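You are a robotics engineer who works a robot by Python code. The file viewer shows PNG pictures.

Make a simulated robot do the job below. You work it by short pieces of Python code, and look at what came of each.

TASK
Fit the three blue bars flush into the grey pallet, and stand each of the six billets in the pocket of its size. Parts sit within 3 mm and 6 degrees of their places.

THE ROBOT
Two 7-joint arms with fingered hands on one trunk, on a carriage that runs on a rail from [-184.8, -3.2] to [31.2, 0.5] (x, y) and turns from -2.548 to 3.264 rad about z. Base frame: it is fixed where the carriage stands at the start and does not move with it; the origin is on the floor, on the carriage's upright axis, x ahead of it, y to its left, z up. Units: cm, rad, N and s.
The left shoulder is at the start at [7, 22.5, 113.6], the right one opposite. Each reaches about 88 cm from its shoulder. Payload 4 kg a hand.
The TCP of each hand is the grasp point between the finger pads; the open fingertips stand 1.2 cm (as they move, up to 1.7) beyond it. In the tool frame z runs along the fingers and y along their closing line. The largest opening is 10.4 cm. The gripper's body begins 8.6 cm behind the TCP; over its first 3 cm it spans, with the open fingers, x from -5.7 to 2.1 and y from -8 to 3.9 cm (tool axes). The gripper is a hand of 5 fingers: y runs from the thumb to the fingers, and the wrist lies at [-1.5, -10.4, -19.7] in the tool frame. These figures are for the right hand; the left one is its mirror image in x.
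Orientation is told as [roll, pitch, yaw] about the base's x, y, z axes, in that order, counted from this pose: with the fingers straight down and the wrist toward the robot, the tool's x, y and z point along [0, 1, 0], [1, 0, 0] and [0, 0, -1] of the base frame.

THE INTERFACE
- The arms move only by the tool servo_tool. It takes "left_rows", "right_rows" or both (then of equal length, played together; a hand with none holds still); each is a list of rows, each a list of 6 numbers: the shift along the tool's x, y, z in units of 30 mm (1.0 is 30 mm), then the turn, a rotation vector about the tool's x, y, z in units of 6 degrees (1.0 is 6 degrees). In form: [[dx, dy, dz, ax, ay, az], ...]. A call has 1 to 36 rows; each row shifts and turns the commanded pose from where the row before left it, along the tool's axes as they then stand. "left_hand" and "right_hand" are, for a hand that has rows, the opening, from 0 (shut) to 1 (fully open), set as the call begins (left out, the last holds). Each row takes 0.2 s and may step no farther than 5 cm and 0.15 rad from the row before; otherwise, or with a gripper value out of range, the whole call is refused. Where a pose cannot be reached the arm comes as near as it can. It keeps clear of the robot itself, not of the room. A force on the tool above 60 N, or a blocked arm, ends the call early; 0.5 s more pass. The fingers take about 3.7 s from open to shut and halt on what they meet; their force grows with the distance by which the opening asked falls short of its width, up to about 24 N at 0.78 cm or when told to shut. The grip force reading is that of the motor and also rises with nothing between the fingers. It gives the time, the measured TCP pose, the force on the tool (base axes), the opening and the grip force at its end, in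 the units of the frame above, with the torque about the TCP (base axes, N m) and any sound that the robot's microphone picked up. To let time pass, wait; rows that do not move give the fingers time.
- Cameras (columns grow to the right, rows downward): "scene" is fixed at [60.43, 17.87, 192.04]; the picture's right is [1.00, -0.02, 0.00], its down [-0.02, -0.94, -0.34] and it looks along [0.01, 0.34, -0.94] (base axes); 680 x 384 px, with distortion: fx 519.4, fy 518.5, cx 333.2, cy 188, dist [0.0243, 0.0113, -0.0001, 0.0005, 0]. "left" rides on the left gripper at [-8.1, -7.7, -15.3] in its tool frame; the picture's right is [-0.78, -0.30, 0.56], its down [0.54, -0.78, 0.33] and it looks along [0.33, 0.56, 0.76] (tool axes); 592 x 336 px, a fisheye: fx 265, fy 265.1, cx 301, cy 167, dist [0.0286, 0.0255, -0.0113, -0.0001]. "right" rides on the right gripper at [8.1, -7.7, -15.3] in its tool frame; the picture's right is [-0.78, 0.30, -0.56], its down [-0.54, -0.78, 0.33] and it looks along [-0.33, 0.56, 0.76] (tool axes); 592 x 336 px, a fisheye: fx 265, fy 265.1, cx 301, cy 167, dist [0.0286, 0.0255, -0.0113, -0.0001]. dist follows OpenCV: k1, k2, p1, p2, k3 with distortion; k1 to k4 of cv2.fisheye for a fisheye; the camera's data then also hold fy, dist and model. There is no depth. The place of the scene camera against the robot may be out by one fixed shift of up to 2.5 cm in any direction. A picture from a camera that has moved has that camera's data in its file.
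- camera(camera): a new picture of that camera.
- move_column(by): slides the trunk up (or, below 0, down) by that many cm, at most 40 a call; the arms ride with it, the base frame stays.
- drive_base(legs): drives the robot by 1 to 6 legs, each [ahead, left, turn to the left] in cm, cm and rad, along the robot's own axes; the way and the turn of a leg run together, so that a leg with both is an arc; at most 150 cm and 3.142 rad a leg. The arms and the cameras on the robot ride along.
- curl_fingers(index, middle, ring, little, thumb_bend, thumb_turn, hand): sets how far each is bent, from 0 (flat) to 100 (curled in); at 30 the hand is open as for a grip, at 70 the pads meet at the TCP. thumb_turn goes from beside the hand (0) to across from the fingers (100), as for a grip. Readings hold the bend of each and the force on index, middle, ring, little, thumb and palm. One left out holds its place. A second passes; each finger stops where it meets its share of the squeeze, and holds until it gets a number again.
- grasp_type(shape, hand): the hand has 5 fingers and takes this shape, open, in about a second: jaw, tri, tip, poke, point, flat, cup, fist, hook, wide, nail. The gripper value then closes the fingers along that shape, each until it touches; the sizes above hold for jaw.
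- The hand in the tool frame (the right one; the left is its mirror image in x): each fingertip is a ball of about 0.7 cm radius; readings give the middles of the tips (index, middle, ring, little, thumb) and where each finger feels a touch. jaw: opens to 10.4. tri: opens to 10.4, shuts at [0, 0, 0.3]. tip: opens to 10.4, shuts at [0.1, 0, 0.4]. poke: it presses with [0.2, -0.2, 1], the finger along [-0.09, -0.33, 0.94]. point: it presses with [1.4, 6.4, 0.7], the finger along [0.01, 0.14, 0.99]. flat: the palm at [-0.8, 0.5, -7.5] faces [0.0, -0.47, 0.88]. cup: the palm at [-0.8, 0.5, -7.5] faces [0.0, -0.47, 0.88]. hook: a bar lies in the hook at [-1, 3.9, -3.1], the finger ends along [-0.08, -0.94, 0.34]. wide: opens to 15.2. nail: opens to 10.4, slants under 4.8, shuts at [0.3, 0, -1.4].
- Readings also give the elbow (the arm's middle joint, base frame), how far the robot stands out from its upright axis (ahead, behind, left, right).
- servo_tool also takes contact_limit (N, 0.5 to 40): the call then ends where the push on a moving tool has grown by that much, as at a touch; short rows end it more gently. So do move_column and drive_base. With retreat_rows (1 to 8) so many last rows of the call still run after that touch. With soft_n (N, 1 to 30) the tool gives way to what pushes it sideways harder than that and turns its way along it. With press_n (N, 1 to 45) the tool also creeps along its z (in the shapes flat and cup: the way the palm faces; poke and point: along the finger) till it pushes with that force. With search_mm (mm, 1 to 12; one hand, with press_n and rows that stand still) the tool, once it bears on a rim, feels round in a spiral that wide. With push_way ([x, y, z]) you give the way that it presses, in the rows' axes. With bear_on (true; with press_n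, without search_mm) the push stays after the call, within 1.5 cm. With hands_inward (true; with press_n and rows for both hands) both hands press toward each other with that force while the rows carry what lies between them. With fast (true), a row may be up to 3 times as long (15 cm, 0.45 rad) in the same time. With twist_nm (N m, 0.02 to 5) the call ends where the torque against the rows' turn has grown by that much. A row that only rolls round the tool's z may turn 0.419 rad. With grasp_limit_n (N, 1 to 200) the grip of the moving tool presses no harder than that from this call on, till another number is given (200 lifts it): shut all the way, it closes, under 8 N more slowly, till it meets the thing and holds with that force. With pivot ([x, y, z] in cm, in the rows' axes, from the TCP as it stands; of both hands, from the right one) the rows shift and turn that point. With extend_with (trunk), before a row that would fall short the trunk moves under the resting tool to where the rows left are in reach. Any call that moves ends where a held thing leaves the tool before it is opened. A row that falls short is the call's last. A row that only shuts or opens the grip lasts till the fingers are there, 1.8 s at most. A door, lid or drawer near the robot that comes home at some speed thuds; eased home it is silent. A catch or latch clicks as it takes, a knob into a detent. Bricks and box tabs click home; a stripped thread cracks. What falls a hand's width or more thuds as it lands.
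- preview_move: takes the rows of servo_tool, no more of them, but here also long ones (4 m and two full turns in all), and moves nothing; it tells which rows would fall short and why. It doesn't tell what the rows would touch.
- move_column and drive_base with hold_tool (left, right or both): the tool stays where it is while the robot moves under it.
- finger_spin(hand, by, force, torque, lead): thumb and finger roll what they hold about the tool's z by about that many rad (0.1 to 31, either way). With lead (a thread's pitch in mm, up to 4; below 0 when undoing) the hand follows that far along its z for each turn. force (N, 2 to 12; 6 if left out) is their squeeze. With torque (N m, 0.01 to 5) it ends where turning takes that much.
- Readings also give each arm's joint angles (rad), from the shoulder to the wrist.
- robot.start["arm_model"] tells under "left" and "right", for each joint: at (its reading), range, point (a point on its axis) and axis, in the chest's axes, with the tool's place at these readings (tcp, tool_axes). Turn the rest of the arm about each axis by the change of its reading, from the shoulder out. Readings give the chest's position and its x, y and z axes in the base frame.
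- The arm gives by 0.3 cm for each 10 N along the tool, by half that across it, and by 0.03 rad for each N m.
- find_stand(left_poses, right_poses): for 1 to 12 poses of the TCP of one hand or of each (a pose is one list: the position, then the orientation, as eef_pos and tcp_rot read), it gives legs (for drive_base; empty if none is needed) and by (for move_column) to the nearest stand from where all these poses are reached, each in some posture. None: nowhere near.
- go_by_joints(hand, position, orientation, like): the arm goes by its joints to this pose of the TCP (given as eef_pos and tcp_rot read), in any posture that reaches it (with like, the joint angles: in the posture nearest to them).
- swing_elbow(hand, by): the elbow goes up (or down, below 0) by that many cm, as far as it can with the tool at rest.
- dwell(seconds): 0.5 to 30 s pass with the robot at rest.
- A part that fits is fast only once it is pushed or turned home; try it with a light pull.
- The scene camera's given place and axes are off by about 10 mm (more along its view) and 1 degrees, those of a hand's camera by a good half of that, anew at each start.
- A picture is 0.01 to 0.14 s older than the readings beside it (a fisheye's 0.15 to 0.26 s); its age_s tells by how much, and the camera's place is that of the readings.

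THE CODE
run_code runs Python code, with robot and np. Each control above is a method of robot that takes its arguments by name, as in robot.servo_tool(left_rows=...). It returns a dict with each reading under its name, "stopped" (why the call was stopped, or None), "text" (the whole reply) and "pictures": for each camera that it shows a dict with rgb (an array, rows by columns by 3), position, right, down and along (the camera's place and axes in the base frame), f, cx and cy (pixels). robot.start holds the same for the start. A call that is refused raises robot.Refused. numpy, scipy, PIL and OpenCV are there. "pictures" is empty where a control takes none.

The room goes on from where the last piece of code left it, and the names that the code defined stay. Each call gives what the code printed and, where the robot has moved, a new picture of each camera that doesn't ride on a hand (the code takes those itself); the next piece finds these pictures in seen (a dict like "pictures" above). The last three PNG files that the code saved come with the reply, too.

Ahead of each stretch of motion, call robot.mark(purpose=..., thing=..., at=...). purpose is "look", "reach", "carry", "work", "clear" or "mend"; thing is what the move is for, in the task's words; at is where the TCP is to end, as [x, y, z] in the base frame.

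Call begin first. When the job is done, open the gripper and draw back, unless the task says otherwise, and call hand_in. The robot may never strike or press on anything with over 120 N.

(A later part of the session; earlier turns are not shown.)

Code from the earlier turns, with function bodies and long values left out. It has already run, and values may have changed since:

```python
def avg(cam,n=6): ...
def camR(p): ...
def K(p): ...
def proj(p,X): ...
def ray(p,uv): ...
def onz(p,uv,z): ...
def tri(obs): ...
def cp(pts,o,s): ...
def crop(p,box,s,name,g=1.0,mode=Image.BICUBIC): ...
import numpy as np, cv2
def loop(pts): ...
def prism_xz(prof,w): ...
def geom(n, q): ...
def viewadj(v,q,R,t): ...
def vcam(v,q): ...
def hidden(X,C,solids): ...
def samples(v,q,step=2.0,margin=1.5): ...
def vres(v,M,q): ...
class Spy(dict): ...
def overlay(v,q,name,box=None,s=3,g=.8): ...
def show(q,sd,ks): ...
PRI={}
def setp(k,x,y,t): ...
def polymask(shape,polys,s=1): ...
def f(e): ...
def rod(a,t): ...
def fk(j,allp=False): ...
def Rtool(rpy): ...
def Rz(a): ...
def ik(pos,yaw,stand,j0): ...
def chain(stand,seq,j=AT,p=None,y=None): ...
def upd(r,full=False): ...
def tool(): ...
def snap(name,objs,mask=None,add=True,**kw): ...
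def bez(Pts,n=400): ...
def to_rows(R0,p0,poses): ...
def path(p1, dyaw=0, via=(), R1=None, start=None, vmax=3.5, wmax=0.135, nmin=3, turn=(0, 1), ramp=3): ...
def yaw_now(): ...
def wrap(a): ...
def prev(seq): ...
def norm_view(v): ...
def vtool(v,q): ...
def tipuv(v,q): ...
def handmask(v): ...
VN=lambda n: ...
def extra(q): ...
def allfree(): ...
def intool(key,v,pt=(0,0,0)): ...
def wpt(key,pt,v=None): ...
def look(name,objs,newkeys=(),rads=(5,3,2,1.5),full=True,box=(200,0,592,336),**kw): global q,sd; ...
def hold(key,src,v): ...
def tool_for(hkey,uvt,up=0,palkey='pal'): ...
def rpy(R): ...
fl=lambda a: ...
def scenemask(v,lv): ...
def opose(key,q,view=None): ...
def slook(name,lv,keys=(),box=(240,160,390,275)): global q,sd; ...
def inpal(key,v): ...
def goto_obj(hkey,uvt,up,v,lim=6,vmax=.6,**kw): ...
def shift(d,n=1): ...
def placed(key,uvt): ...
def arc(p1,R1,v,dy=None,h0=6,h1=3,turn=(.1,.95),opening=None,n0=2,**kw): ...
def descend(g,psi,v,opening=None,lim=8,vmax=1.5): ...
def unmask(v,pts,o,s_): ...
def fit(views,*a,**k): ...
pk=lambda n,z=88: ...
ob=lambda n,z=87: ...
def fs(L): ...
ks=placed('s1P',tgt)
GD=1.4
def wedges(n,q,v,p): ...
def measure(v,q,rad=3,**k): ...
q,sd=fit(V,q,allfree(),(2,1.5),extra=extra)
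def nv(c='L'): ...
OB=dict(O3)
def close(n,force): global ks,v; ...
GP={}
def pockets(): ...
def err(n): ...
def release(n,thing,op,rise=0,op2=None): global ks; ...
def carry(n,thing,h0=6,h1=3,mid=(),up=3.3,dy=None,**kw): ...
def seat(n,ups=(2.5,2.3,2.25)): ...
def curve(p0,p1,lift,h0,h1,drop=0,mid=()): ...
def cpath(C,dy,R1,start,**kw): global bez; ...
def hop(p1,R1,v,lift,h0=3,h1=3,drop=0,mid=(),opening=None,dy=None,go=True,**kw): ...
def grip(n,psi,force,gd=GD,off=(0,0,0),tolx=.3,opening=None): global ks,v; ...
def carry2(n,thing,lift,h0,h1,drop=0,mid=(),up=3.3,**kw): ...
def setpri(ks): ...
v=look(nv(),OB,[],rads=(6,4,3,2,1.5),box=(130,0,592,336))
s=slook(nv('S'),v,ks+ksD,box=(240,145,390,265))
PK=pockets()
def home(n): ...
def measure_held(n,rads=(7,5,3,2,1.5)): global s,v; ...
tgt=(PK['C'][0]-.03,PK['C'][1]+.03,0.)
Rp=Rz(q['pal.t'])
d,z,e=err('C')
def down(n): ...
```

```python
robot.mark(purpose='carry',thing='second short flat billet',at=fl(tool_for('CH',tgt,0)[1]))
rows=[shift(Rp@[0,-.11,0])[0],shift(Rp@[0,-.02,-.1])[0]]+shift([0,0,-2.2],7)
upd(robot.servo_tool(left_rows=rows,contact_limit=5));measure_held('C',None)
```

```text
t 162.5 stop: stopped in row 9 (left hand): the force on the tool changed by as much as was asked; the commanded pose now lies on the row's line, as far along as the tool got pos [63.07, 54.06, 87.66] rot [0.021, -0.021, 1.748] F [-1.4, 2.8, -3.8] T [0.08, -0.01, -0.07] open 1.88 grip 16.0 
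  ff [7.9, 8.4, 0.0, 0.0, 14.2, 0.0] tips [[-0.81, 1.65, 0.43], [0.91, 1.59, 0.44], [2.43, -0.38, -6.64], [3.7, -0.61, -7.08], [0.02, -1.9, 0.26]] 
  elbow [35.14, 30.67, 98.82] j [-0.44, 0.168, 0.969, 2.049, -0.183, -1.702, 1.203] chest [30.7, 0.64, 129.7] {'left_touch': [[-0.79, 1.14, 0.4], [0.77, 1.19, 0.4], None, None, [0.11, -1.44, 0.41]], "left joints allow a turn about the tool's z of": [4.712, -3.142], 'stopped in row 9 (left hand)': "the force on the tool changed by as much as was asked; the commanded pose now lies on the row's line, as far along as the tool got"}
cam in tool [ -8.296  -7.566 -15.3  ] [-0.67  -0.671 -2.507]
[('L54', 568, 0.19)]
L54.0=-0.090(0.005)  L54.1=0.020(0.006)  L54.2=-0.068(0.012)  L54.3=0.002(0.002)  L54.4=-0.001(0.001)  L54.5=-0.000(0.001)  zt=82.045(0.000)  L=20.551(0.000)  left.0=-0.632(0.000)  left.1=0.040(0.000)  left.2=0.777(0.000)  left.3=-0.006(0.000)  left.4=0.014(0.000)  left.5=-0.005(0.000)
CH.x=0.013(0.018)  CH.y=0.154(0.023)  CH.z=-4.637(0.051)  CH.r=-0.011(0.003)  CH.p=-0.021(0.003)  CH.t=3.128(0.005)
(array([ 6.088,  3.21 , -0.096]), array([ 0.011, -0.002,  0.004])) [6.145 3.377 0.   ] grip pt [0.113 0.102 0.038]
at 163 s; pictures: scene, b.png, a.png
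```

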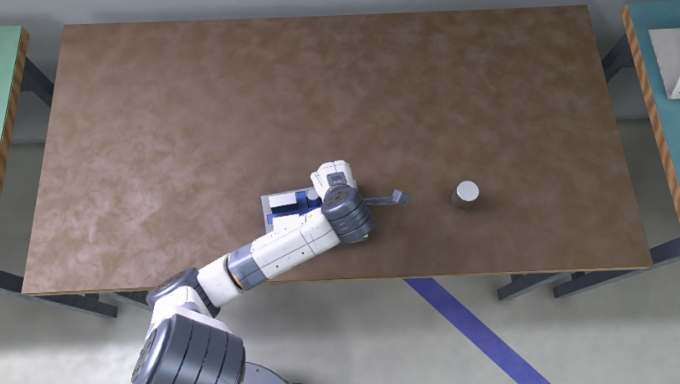

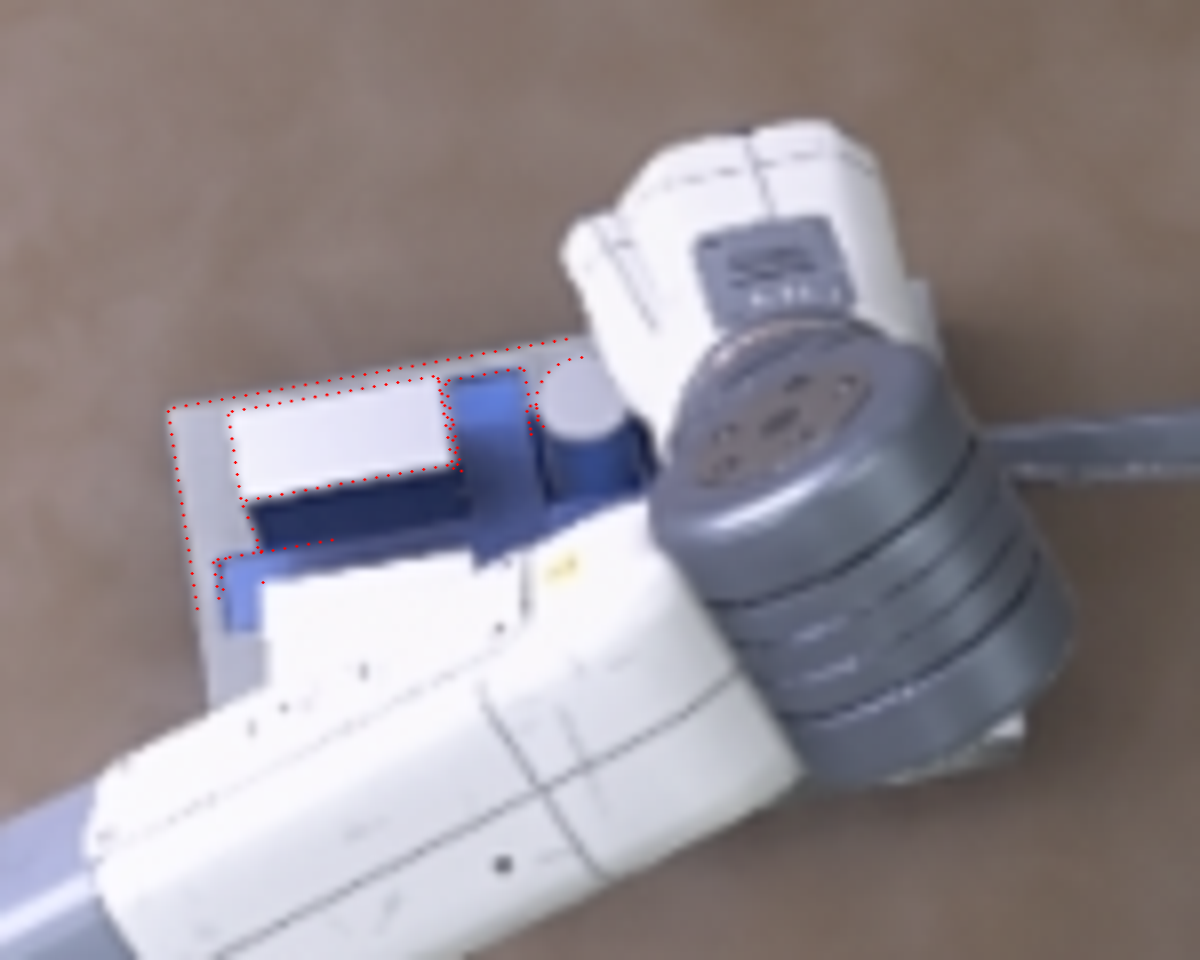

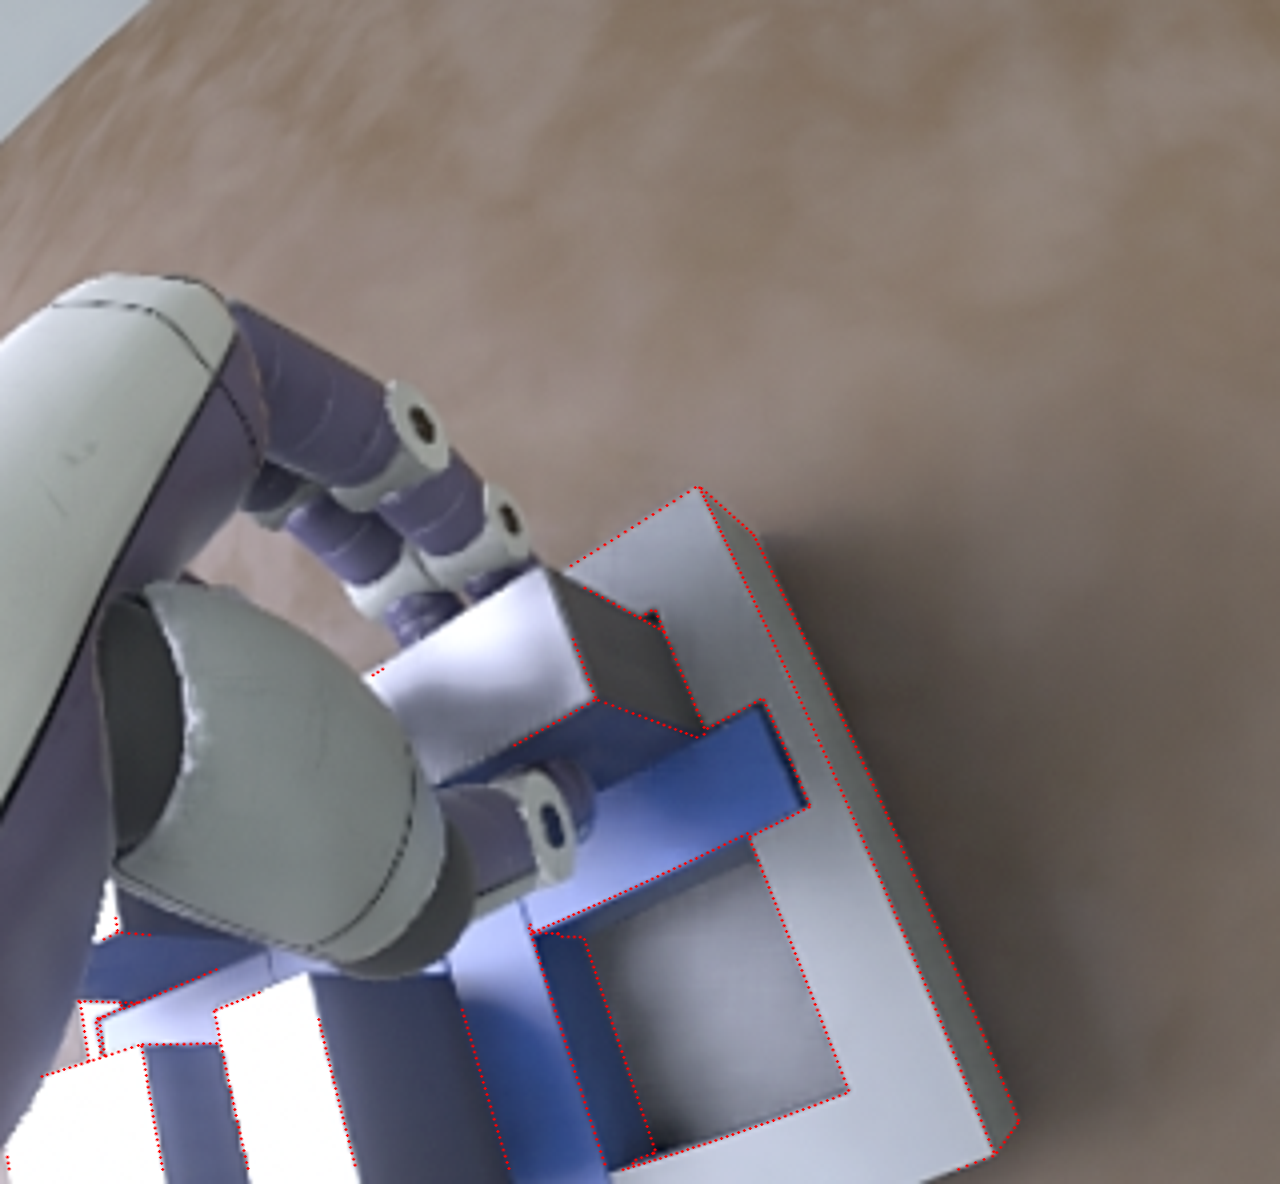

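```python
tgt=(6.13,3.25,0.)
release('C','second short flat billet',.4);setpri(ks);ksC=ks
kb=placed('blQ',(q['blP.x'],q['blP.y'],0))+placed('s1Q',(q['s1P.x'],q['s1P.y'],np.pi/2));OB.update(bl='blQ',s1='s1Q')
for k in kb: PRI[k]=(q[k],.15 if k[-1] in 'xyz' else .015)
g=wpt('c2',(0,0,5.8-GD));psi=np.radians(25)
prev([(tool()[1]+[0,0,5],99),(ob('c2',92),25),(ob('c2',86.5),25),(ob('c2',92),25),(pk('c2',92),-36),(pk('c2',87),-36)])
robot.mark(purpose='reach',thing='thick round billet',at=fl(g))
hop(g+[0,0,4.4],Rtool([0,0,psi]),v,3.6,h0=2,h1=3,ramp=4,opening=.58)
v=look(nv(),OB,[],rads=(6,4,3,2,1.5),box=(130,0,592,336));s=slook(nv('S'),v,ks+kb,box=(240,145,390,265));print(intool('c2',v,(0,0,5.8)))
```

```text
t 163.9 stop: None pos [62.92, 53.94, 87.59] rot [0.018, -0.019, 1.749] F [0.0, -0.3, -0.1] T [-0.03, -0.01, 0.01] open 4.24 grip 0.1 
  ff [0.0, 0.0, 0.1, 0.1, 0.1, 0.0] tips [[-0.92, 2.83, 0.35], [0.91, 2.84, 0.39], [2.49, -0.54, -5.71], [3.74, -0.69, -6.27], [0.04, -2.95, 0.26]] 
  elbow [35.45, 30.61, 99.19] j [-0.436, 0.168, 0.967, 2.047, -0.185, -1.703, 1.204] chest [30.81, 0.6, 129.7] {'left_mean force': [-0.09, 0.95, -0.75], 'right_mean force': [-0.01, 0.18, 0.19], "left joints allow a turn about the tool's z of": [4.712, -3.142]}
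7 every row is in reach
left fingertips at the last pose, as now bent (base frame): [[65.8, 46.4, 86.6], [66.9, 47.8, 86.6], [65.1, 51.1, 92.7], [65.7, 52.1, 93.3], [61.8, 50.5, 86.7]]
15 [89.644 53.716 90.846] -1.31 every row is in reach
t 167.3 stop: None pos [89.65, 53.61, 90.89] rot [0.002, 0.004, 0.434] F [-0.5, 0.3, 0.5] T [-0.03, 0.03, 0.0] open 5.91 grip 0.1 
  ff [0.1, 0.1, 0.0, 0.0, 0.0, 0.0] tips [[-0.97, 3.73, 0.48], [0.94, 3.7, 0.44], [2.48, -0.66, -5.47], [3.57, -0.91, -6.06], [-0.04, -3.78, 0.24]] 
  elbow [48.98, 42.87, 105.74] j [-0.267, 0.737, 0.712, 1.531, 0.581, -1.147, 0.265] chest [30.83, 0.61, 129.73] {"left joints allow a turn about the tool's z of": [1.745, -2.443]}
cam in tool [ -8.197  -7.468 -15.417] [-0.673 -0.671 -2.51 ]
[('L55', 98, 0.21)]
L55.0=-0.034(0.028)  L55.1=-0.045(0.038)  L55.2=-0.093(0.048)  L55.3=-0.000(0.003)  L55.4=0.001(0.002)  L55.5=0.000(0.003)  zt=82.050(0.035)  L=20.553(0.012)  left.0=-0.634(0.021)  left.1=0.038(0.020)  left.2=0.774(0.030)  left.3=-0.006(0.001)  left.4=0.014(0.001)  left.5=-0.005(0.001)
CP.x=6.130(0.200)  CP.y=3.250(0.200)  CP.z=0.000(0.300)  CP.r=0.000(0.020)  CP.p=0.000(0.020)  CP.t=0.000(0.050)  blQ.x=-0.011(0.150)  blQ.y=1.022(0.150)  blQ.z=0.000(0.150)  blQ.r=0.000(0.015)  blQ.p=0.000(0.015)  blQ.t=0.000(0.015)  s1Q.x=2.872(0.089)  s1Q.y=0.009(0.150)  s1Q.z=-0.000(0.150)  s1Q.r=-0.000(0.015)  s1Q.p=0.000(0.015)  s1Q.t=1.571(0.014)
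(array([0.172, 0.003, 3.001]), array([[-0.421,  0.907,  0.002],
       [ 0.907,  0.421, -0.006],
       [-0.006, -0.001, -1.   ]]))
at 167 s; pictures: scene, a.png, b.png
```

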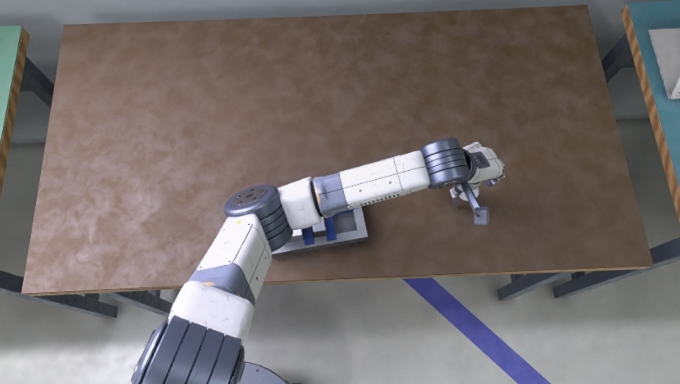

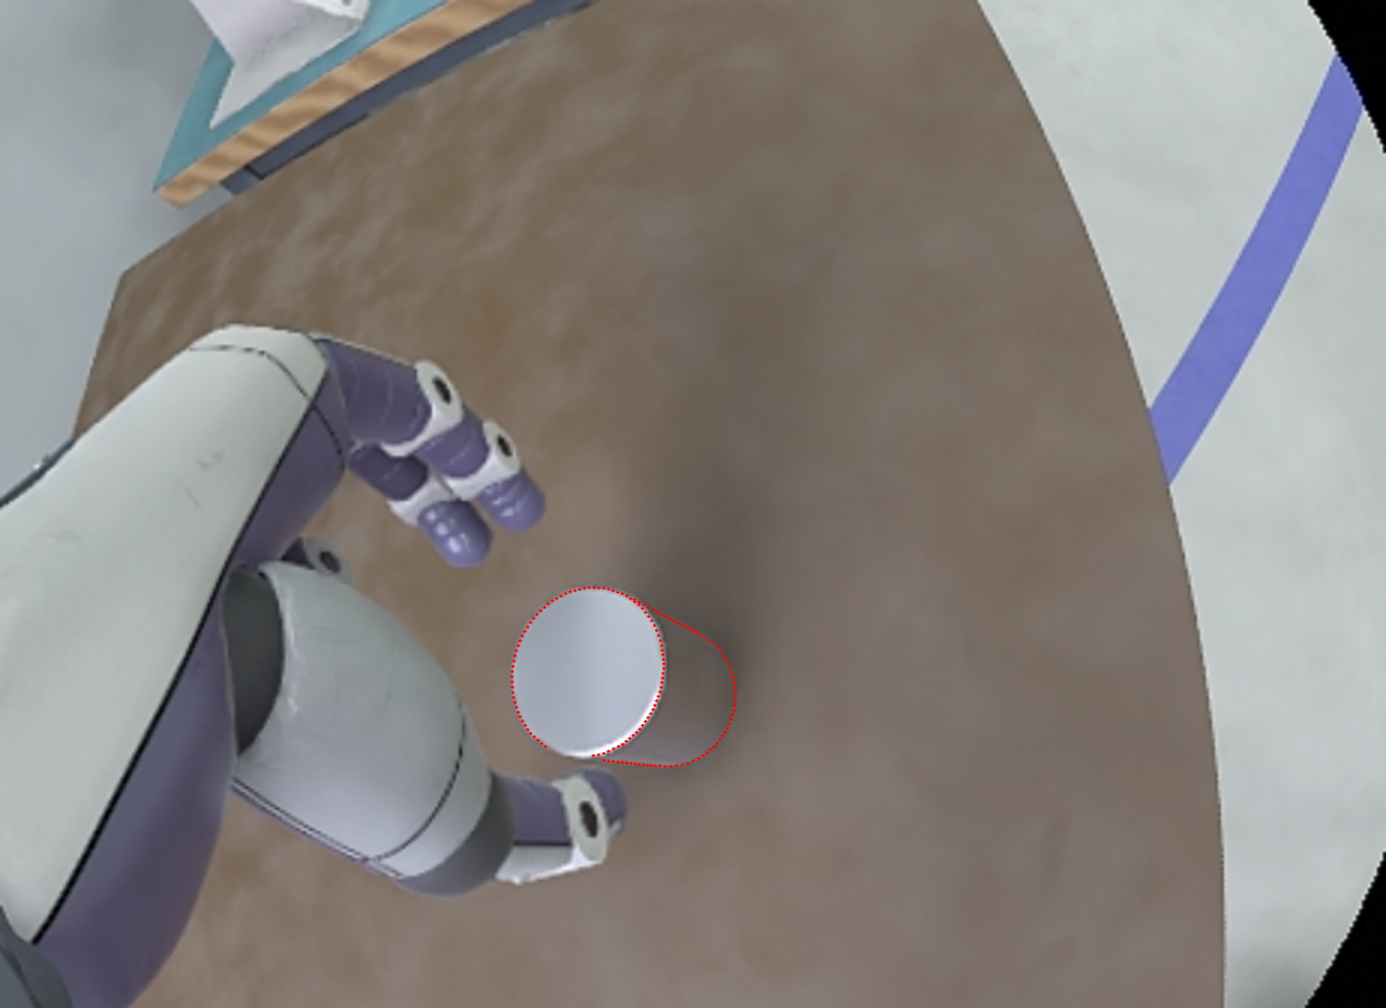

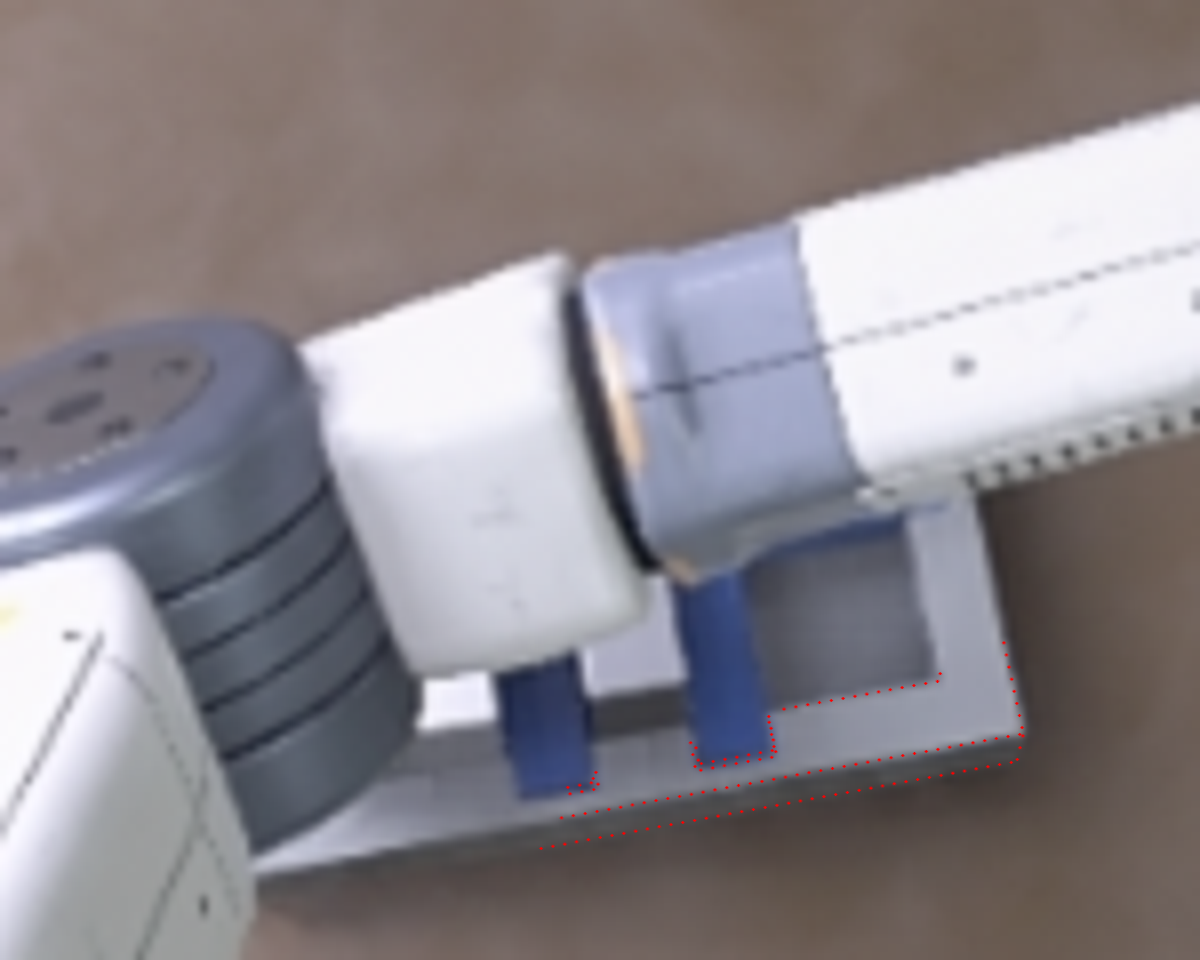

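```python
grip('c2',psi,18,gd=1.35,off=(.02,-.05,0),tolx=.25)
tgt=(PK['c2'][0],PK['c2'][1]-.03,np.pi/4)
carry2('c2','thick round billet',3,4,3,up=3.6)
show(q,sd,ksC+kb)
crop(v['pic'],(220,120,420,310),6,'c.png',.7)
```

```text
t 169.5 stop: None pos [89.59, 53.69, 86.45] rot [-0.003, -0.001, 0.438] F [0.1, -0.1, -0.3] T [0.0, 0.01, -0.02] open 5.91 grip 0.0 
  ff [0.1, 0.0, 0.1, 0.0, 0.0, 0.0] tips [[-0.97, 3.73, 0.48], [0.94, 3.7, 0.44], [2.48, -0.66, -5.47], [3.57, -0.91, -6.06], [-0.04, -3.78, 0.24]] 
  elbow [48.5, 41.84, 104.83] j [-0.25, 0.691, 0.672, 1.443, 0.557, -1.031, 0.234] chest [30.81, 0.6, 129.73] {"left joints allow a turn about the tool's z of": [1.571, -2.269]}
cam in tool [ -8.049  -7.487 -15.293] [-0.673 -0.674 -2.506]
[('L56', 74, 0.08)]
L56.0=-0.077(0.025)  L56.1=0.073(0.036)  L56.2=0.008(0.044)  L56.3=-0.001(0.003)  L56.4=0.000(0.002)  L56.5=-0.000(0.003)  zt=82.051(0.035)  L=20.553(0.012)  left.0=-0.635(0.021)  left.1=0.039(0.020)  left.2=0.772(0.030)  left.3=-0.006(0.001)  left.4=0.014(0.001)  left.5=-0.005(0.001)
top in tool [-0.121 -0.022 -1.39 ]
t 171.3 stop: None pos [89.56, 53.73, 86.45] rot [-0.003, -0.001, 0.438] F [-0.6, 1.3, 0.8] T [0.02, -0.03, -0.02] open 3.55 grip 18.2 
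  ff [8.5, 8.6, 0.0, 0.0, 16.7, 0.0] tips [[-0.9, 2.49, 0.46], [0.94, 2.53, 0.33], [2.49, -0.64, -6.13], [3.6, -0.7, -6.72], [-0.02, -2.71, 0.3]] 
  elbow [48.5, 41.84, 104.83] j [-0.25, 0.691, 0.672, 1.443, 0.557, -1.031, 0.234] chest [30.8, 0.61, 129.73] {'left_mean force': [0.06, 0.01, -0.23], 'left_touch': [[-0.79, 2.07, 0.39], [0.58, 2.08, 0.4], None, None, [-0.02, -2.4, 0.3]], 'right_mean force': [-0.01, -0.13, -0.04], "left joints allow a turn about the tool's z of": [1.571, -2.269]}
grip point [-0.101  0.03   0.   ]
14 [64.042 48.692 91.056] -1.06 every row is in reach
t 174.5 stop: None pos [63.89, 48.69, 90.94] rot [0.002, -0.009, -0.625] F [-0.7, 0.2, -2.4] T [0.02, 0.01, -0.06] open 3.54 grip 18.0 
  ff [8.4, 8.3, 0.0, 0.1, 16.3, 0.1] tips [[-0.9, 2.49, 0.46], [0.9, 2.44, 0.44], [2.44, -0.41, -6.64], [3.78, -0.51, -7.1], [-0.02, -2.71, 0.3]] 
  elbow [28.32, 39.94, 108.37] j [-0.864, 0.365, 1.176, 1.85, 1.501, -1.363, -1.127] chest [30.8, 0.62, 129.69] {'left_touch': [[-0.87, 2.06, 0.52], [0.57, 2.12, 0.33], None, None, [-0.03, -2.29, 0.34]], "left joints allow a turn about the tool's z of": [2.618, -5.76]}
cam in tool [ -8.004  -7.581 -15.295] [-0.671 -0.67  -2.508]
[('L57', 859, 0.32)]
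L57.0=-0.007(0.005)  L57.1=0.088(0.007)  L57.2=0.085(0.010)  L57.3=-0.001(0.001)  L57.4=0.001(0.001)  L57.5=-0.001(0.000)  c2H.x=-0.273(0.019)  c2H.y=0.071(0.023)  c2H.z=-4.315(0.062)  c2H.r=-0.004(0.007)  c2H.p=0.002(0.005)  zt=82.051(0.000)  L=20.553(0.000)  left.0=-0.635(0.000)  left.1=0.039(0.000)  left.2=0.772(0.000)  left.3=-0.006(0.000)  left.4=0.014(0.000)  left.5=-0.005(0.000)
c2H.x=-0.248(0.021)  c2H.y=0.055(0.023)  c2H.z=-4.401(0.045)  c2H.r=0.001(0.006)  c2H.p=0.005(0.005)
(array([ 5.995, -2.36 ,  3.581]), array([-0.01 ,  0.005,  0.787])) [ 6.175 -2.345  0.785] grip pt [-0.228  0.053  0.009]
CP.x=6.201(0.106)  CP.y=3.168(0.097)  CP.z=0.205(0.197)  CP.r=-0.006(0.014)  CP.p=-0.015(0.013)  CP.t=-0.003(0.014)  blQ.x=0.011(0.026)  blQ.y=0.962(0.033)  blQ.z=-0.007(0.094)  blQ.r=-0.001(0.014)  blQ.p=0.009(0.011)  blQ.t=0.003(0.002)  s1Q.x=2.851(0.036)  s1Q.y=0.009(0.150)  s1Q.z=0.025(0.087)  s1Q.r=0.002(0.013)  s1Q.p=0.004(0.013)  s1Q.t=1.576(0.005)
at 175 s; pictures: scene, b.png, a.png, c.png
```

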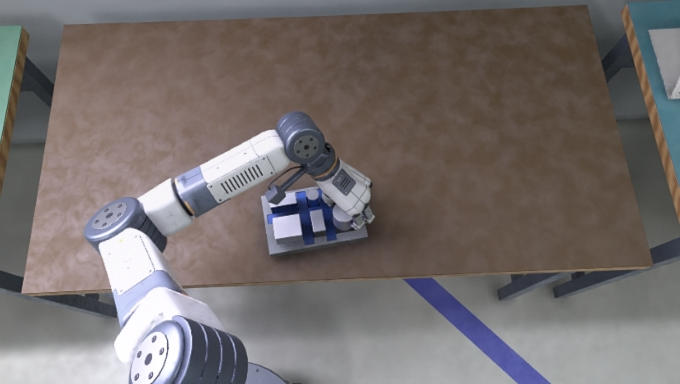

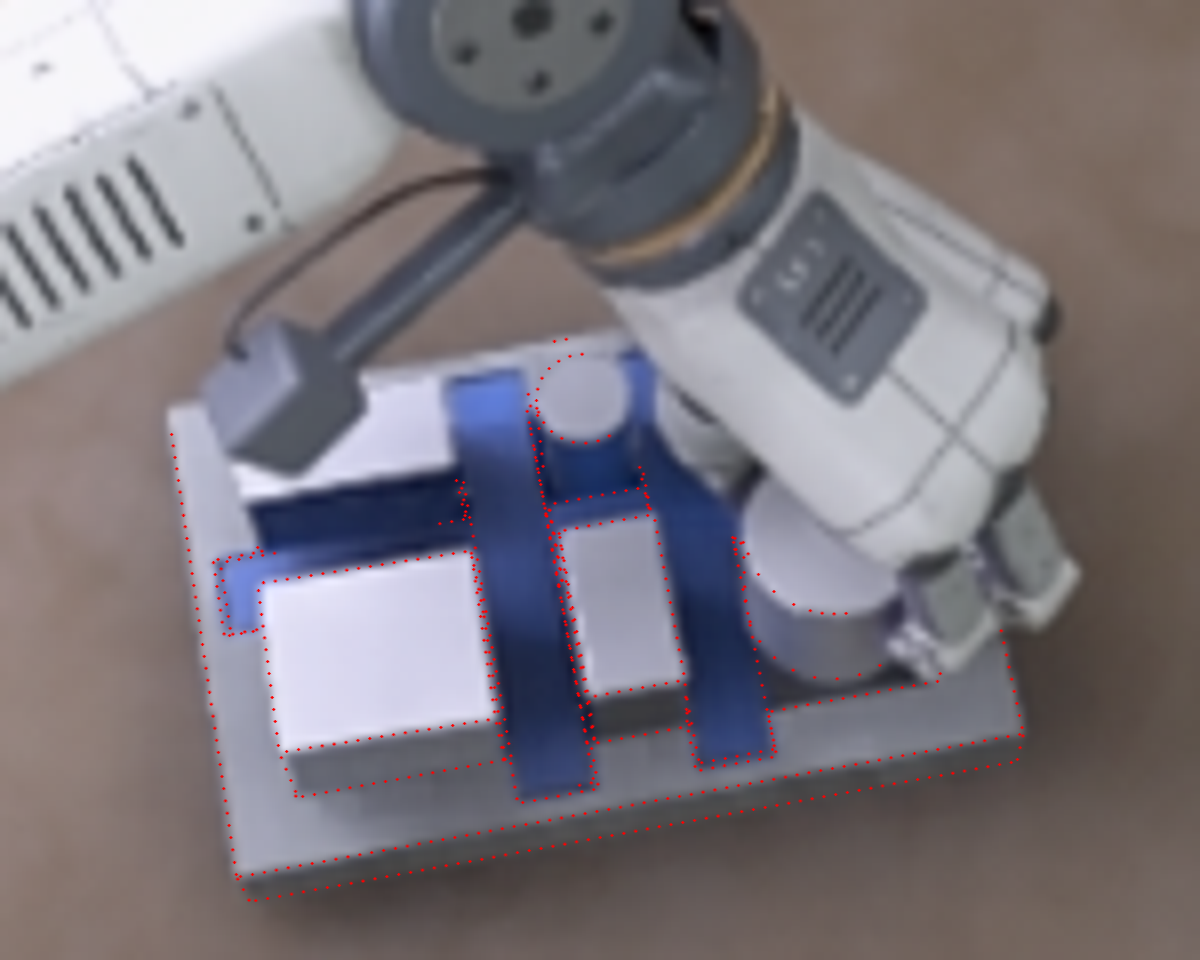

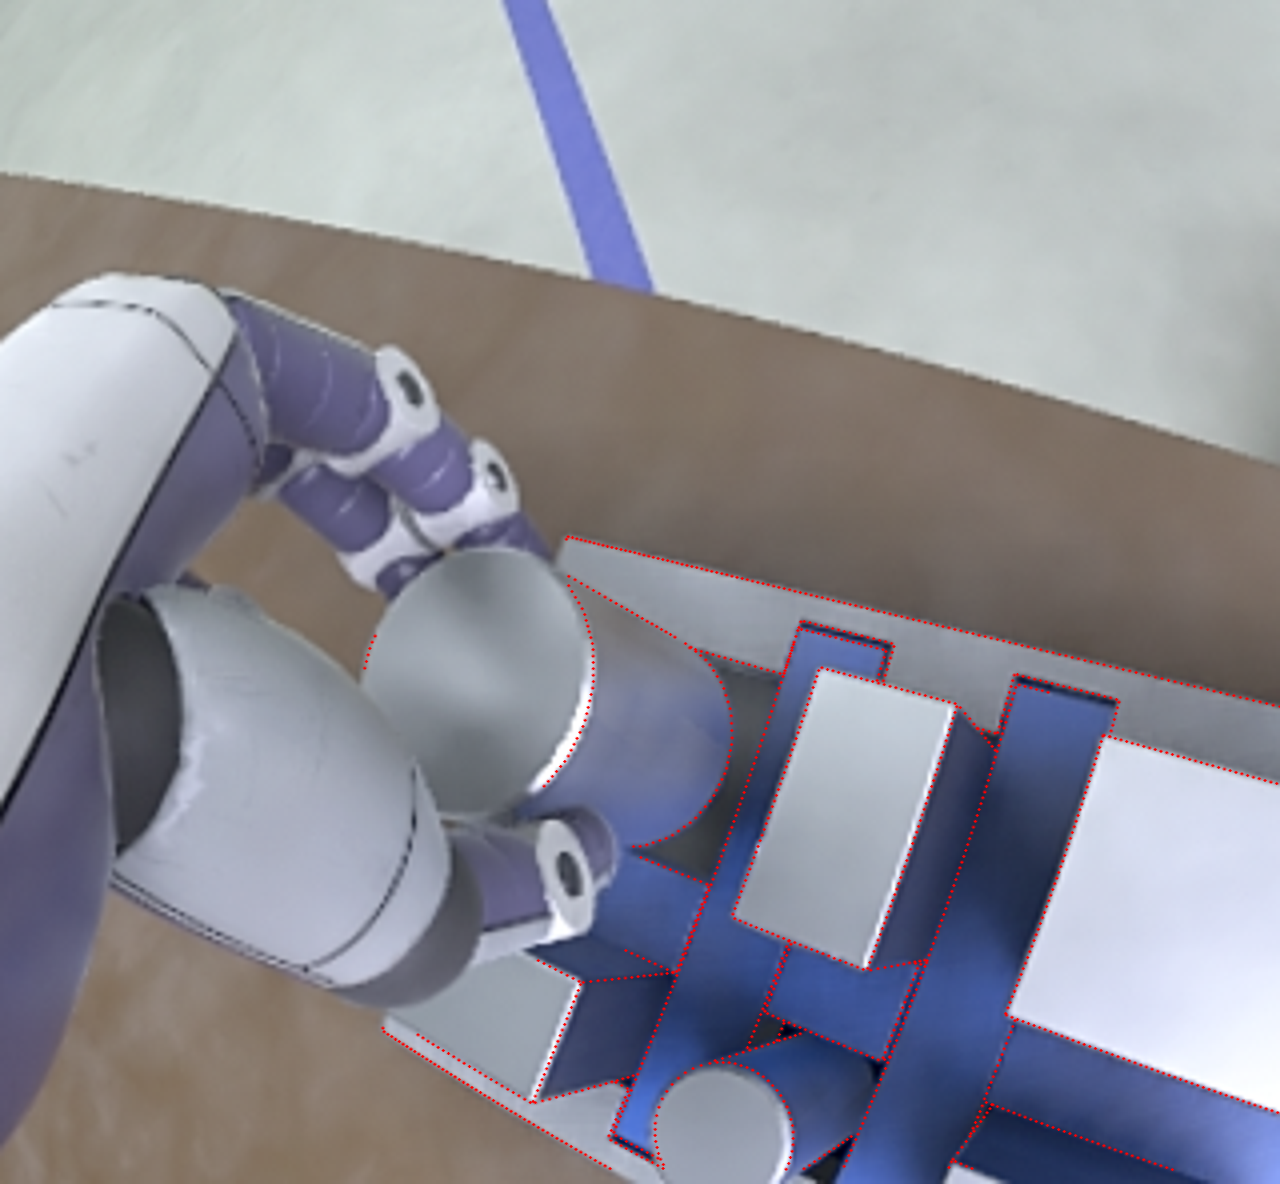

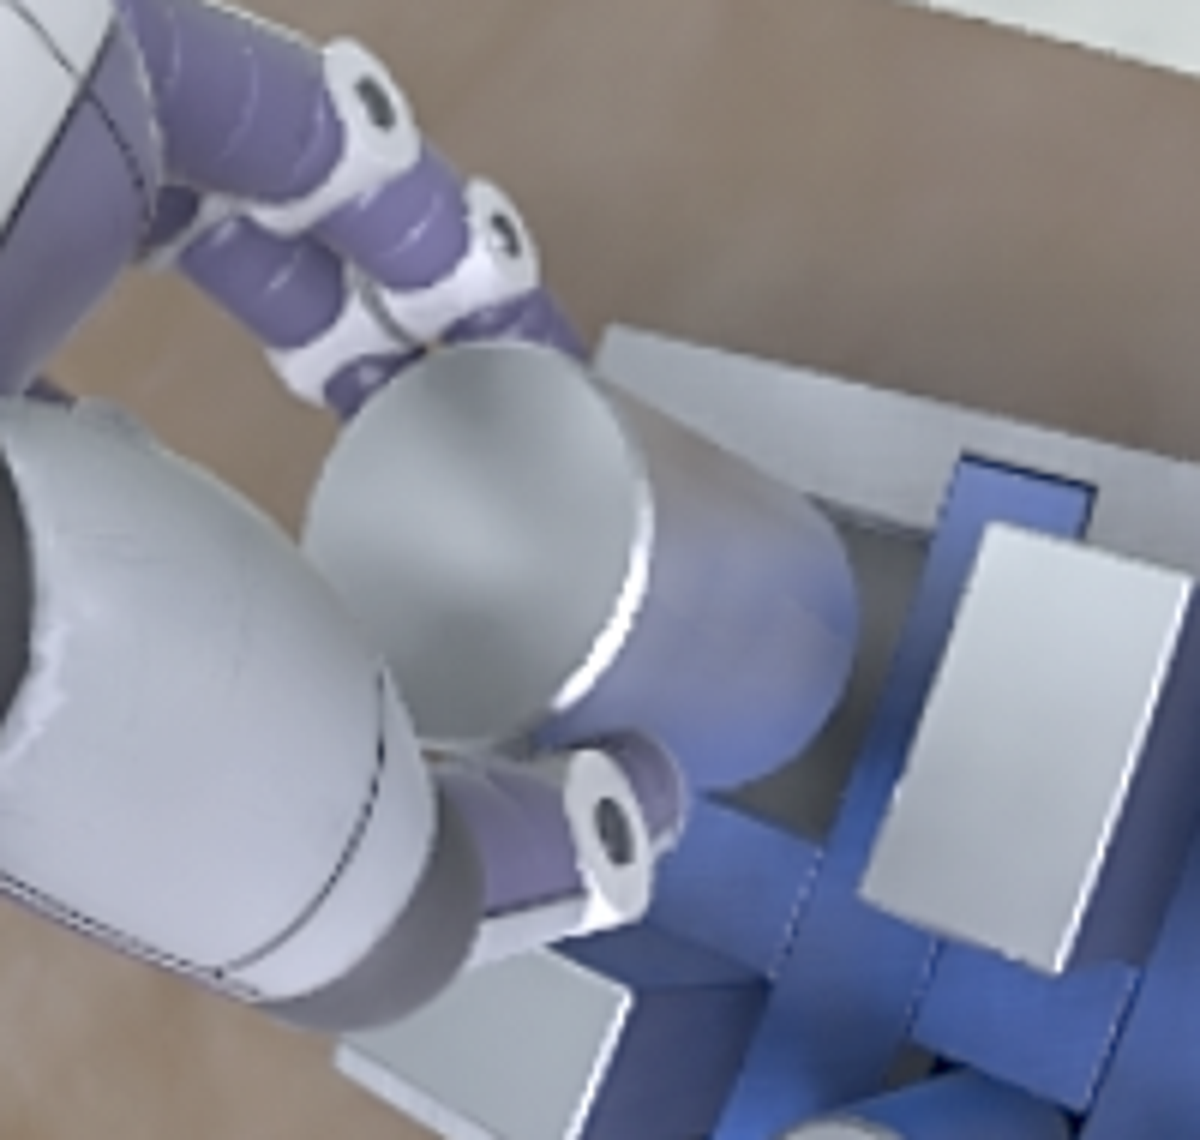

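```python
tgt=(6.165,-2.34,np.pi/4)
r=goto_obj('c2H',tgt,2.3,v,vmax=.4);measure_held('c2',None);d,z,e=err('c2');print(d,z,e)
if not r['stopped'] and np.abs(d).max()<.07: down('c2')
```

```text
delta [ 0.186  0.004 -1.281] [ 0.01   0.005 -0.001]
t 175.7 stop: None pos [64.2, 48.72, 89.57] rot [0.002, 0.004, -0.624] F [1.0, 0.3, -2.8] T [-0.01, -0.02, -0.01] open 3.54 grip 18.3 
  ff [8.9, 8.6, 0.1, 0.0, 16.5, 0.0] tips [[-0.9, 2.49, 0.46], [0.9, 2.44, 0.44], [2.44, -0.41, -6.64], [3.78, -0.51, -7.1], [-0.02, -2.71, 0.3]] 
  elbow [28.73, 39.91, 108.4] j [-0.85, 0.367, 1.147, 1.831, 1.473, -1.346, -1.136] chest [30.83, 0.63, 129.69] {'left_touch': [[-0.8, 2.11, 0.39], [0.63, 2.11, 0.38], None, None, [-0.09, -2.33, 0.32]], "left joints allow a turn about the tool's z of": [2.618, -5.76]}
cam in tool [ -8.158  -7.585 -15.356] [-0.674 -0.67  -2.507]
[('L58', 833, 0.2)]
L58.0=-0.029(0.004)  L58.1=0.077(0.005)  L58.2=0.174(0.010)  L58.3=-0.003(0.001)  L58.4=0.000(0.001)  L58.5=-0.002(0.000)  zt=82.035(0.000)  L=20.558(0.000)  left.0=-0.632(0.000)  left.1=0.053(0.000)  left.2=0.784(0.000)  left.3=-0.006(0.000)  left.4=0.014(0.000)  left.5=-0.005(0.000)
c2H.x=-0.253(0.017)  c2H.y=0.061(0.019)  c2H.z=-4.386(0.040)  c2H.r=-0.001(0.005)  c2H.p=0.004(0.003)
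(array([ 6.207, -2.386,  2.358]), array([0.002, 0.004, 0.787])) [ 6.165 -2.34   0.785] grip pt [-0.236  0.067  0.024]
[ 0.042 -0.046] 2.358483927474123 [0.002 0.004 0.001]
t 178.1 stop: stopped in row 8 (left hand): the force on the tool changed by as much as was asked; the commanded pose now lies on the row's line, as far along as the tool got pos [64.08, 48.75, 87.45] rot [0.002, 0.004, -0.624] F [-0.2, 1.7, -1.1] T [0.0, -0.02, -0.01] open 3.45 grip 18.3 
  ff [9.2, 8.8, 0.1, 0.1, 17.5, 0.1] tips [[-0.9, 2.49, 0.46], [0.9, 2.44, 0.44], [2.44, -0.41, -6.64], [3.78, -0.51, -7.1], [0.03, -2.81, 0.22]] 
  elbow [28.83, 39.86, 107.82] j [-0.826, 0.358, 1.108, 1.787, 1.454, -1.318, -1.178] chest [30.79, 0.61, 129.69] {'left_touch': [[-0.83, 2.11, 0.43], [0.54, 1.96, 0.46], None, None, [-0.11, -2.23, 0.3]], "left joints allow a turn about the tool's z of": [2.618, -5.76], 'stopped in row 8 (left hand)': "the force on the tool changed by as much as was asked; the commanded pose now lies on the row's line, as far along as the tool got"}
cam in tool [ -7.955  -7.645 -15.475] [-0.673 -0.67  -2.507]
[('L59', 868, 0.24)]
L59.0=0.097(0.002)  L59.1=-0.006(0.004)  L59.2=0.008(0.008)  L59.3=-0.003(0.001)  L59.4=-0.002(0.001)  L59.5=0.000(0.000)  zt=82.027(0.000)  L=20.558(0.000)  left.0=-0.631(0.000)  left.1=0.059(0.000)  left.2=0.787(0.000)  left.3=-0.006(0.000)  left.4=0.014(0.000)  left.5=-0.005(0.000)
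c2H.x=-0.251(0.016)  c2H.y=0.063(0.018)  c2H.z=-4.384(0.038)  c2H.r=-0.003(0.004)  c2H.p=0.002(0.003)
(array([ 6.255, -2.356,  0.138]), array([-0.001,  0.001,  0.788])) [ 6.165 -2.34   0.785] grip pt [-0.241  0.076  0.026]
at 178 s; pictures: scene, b.png, a.png
```

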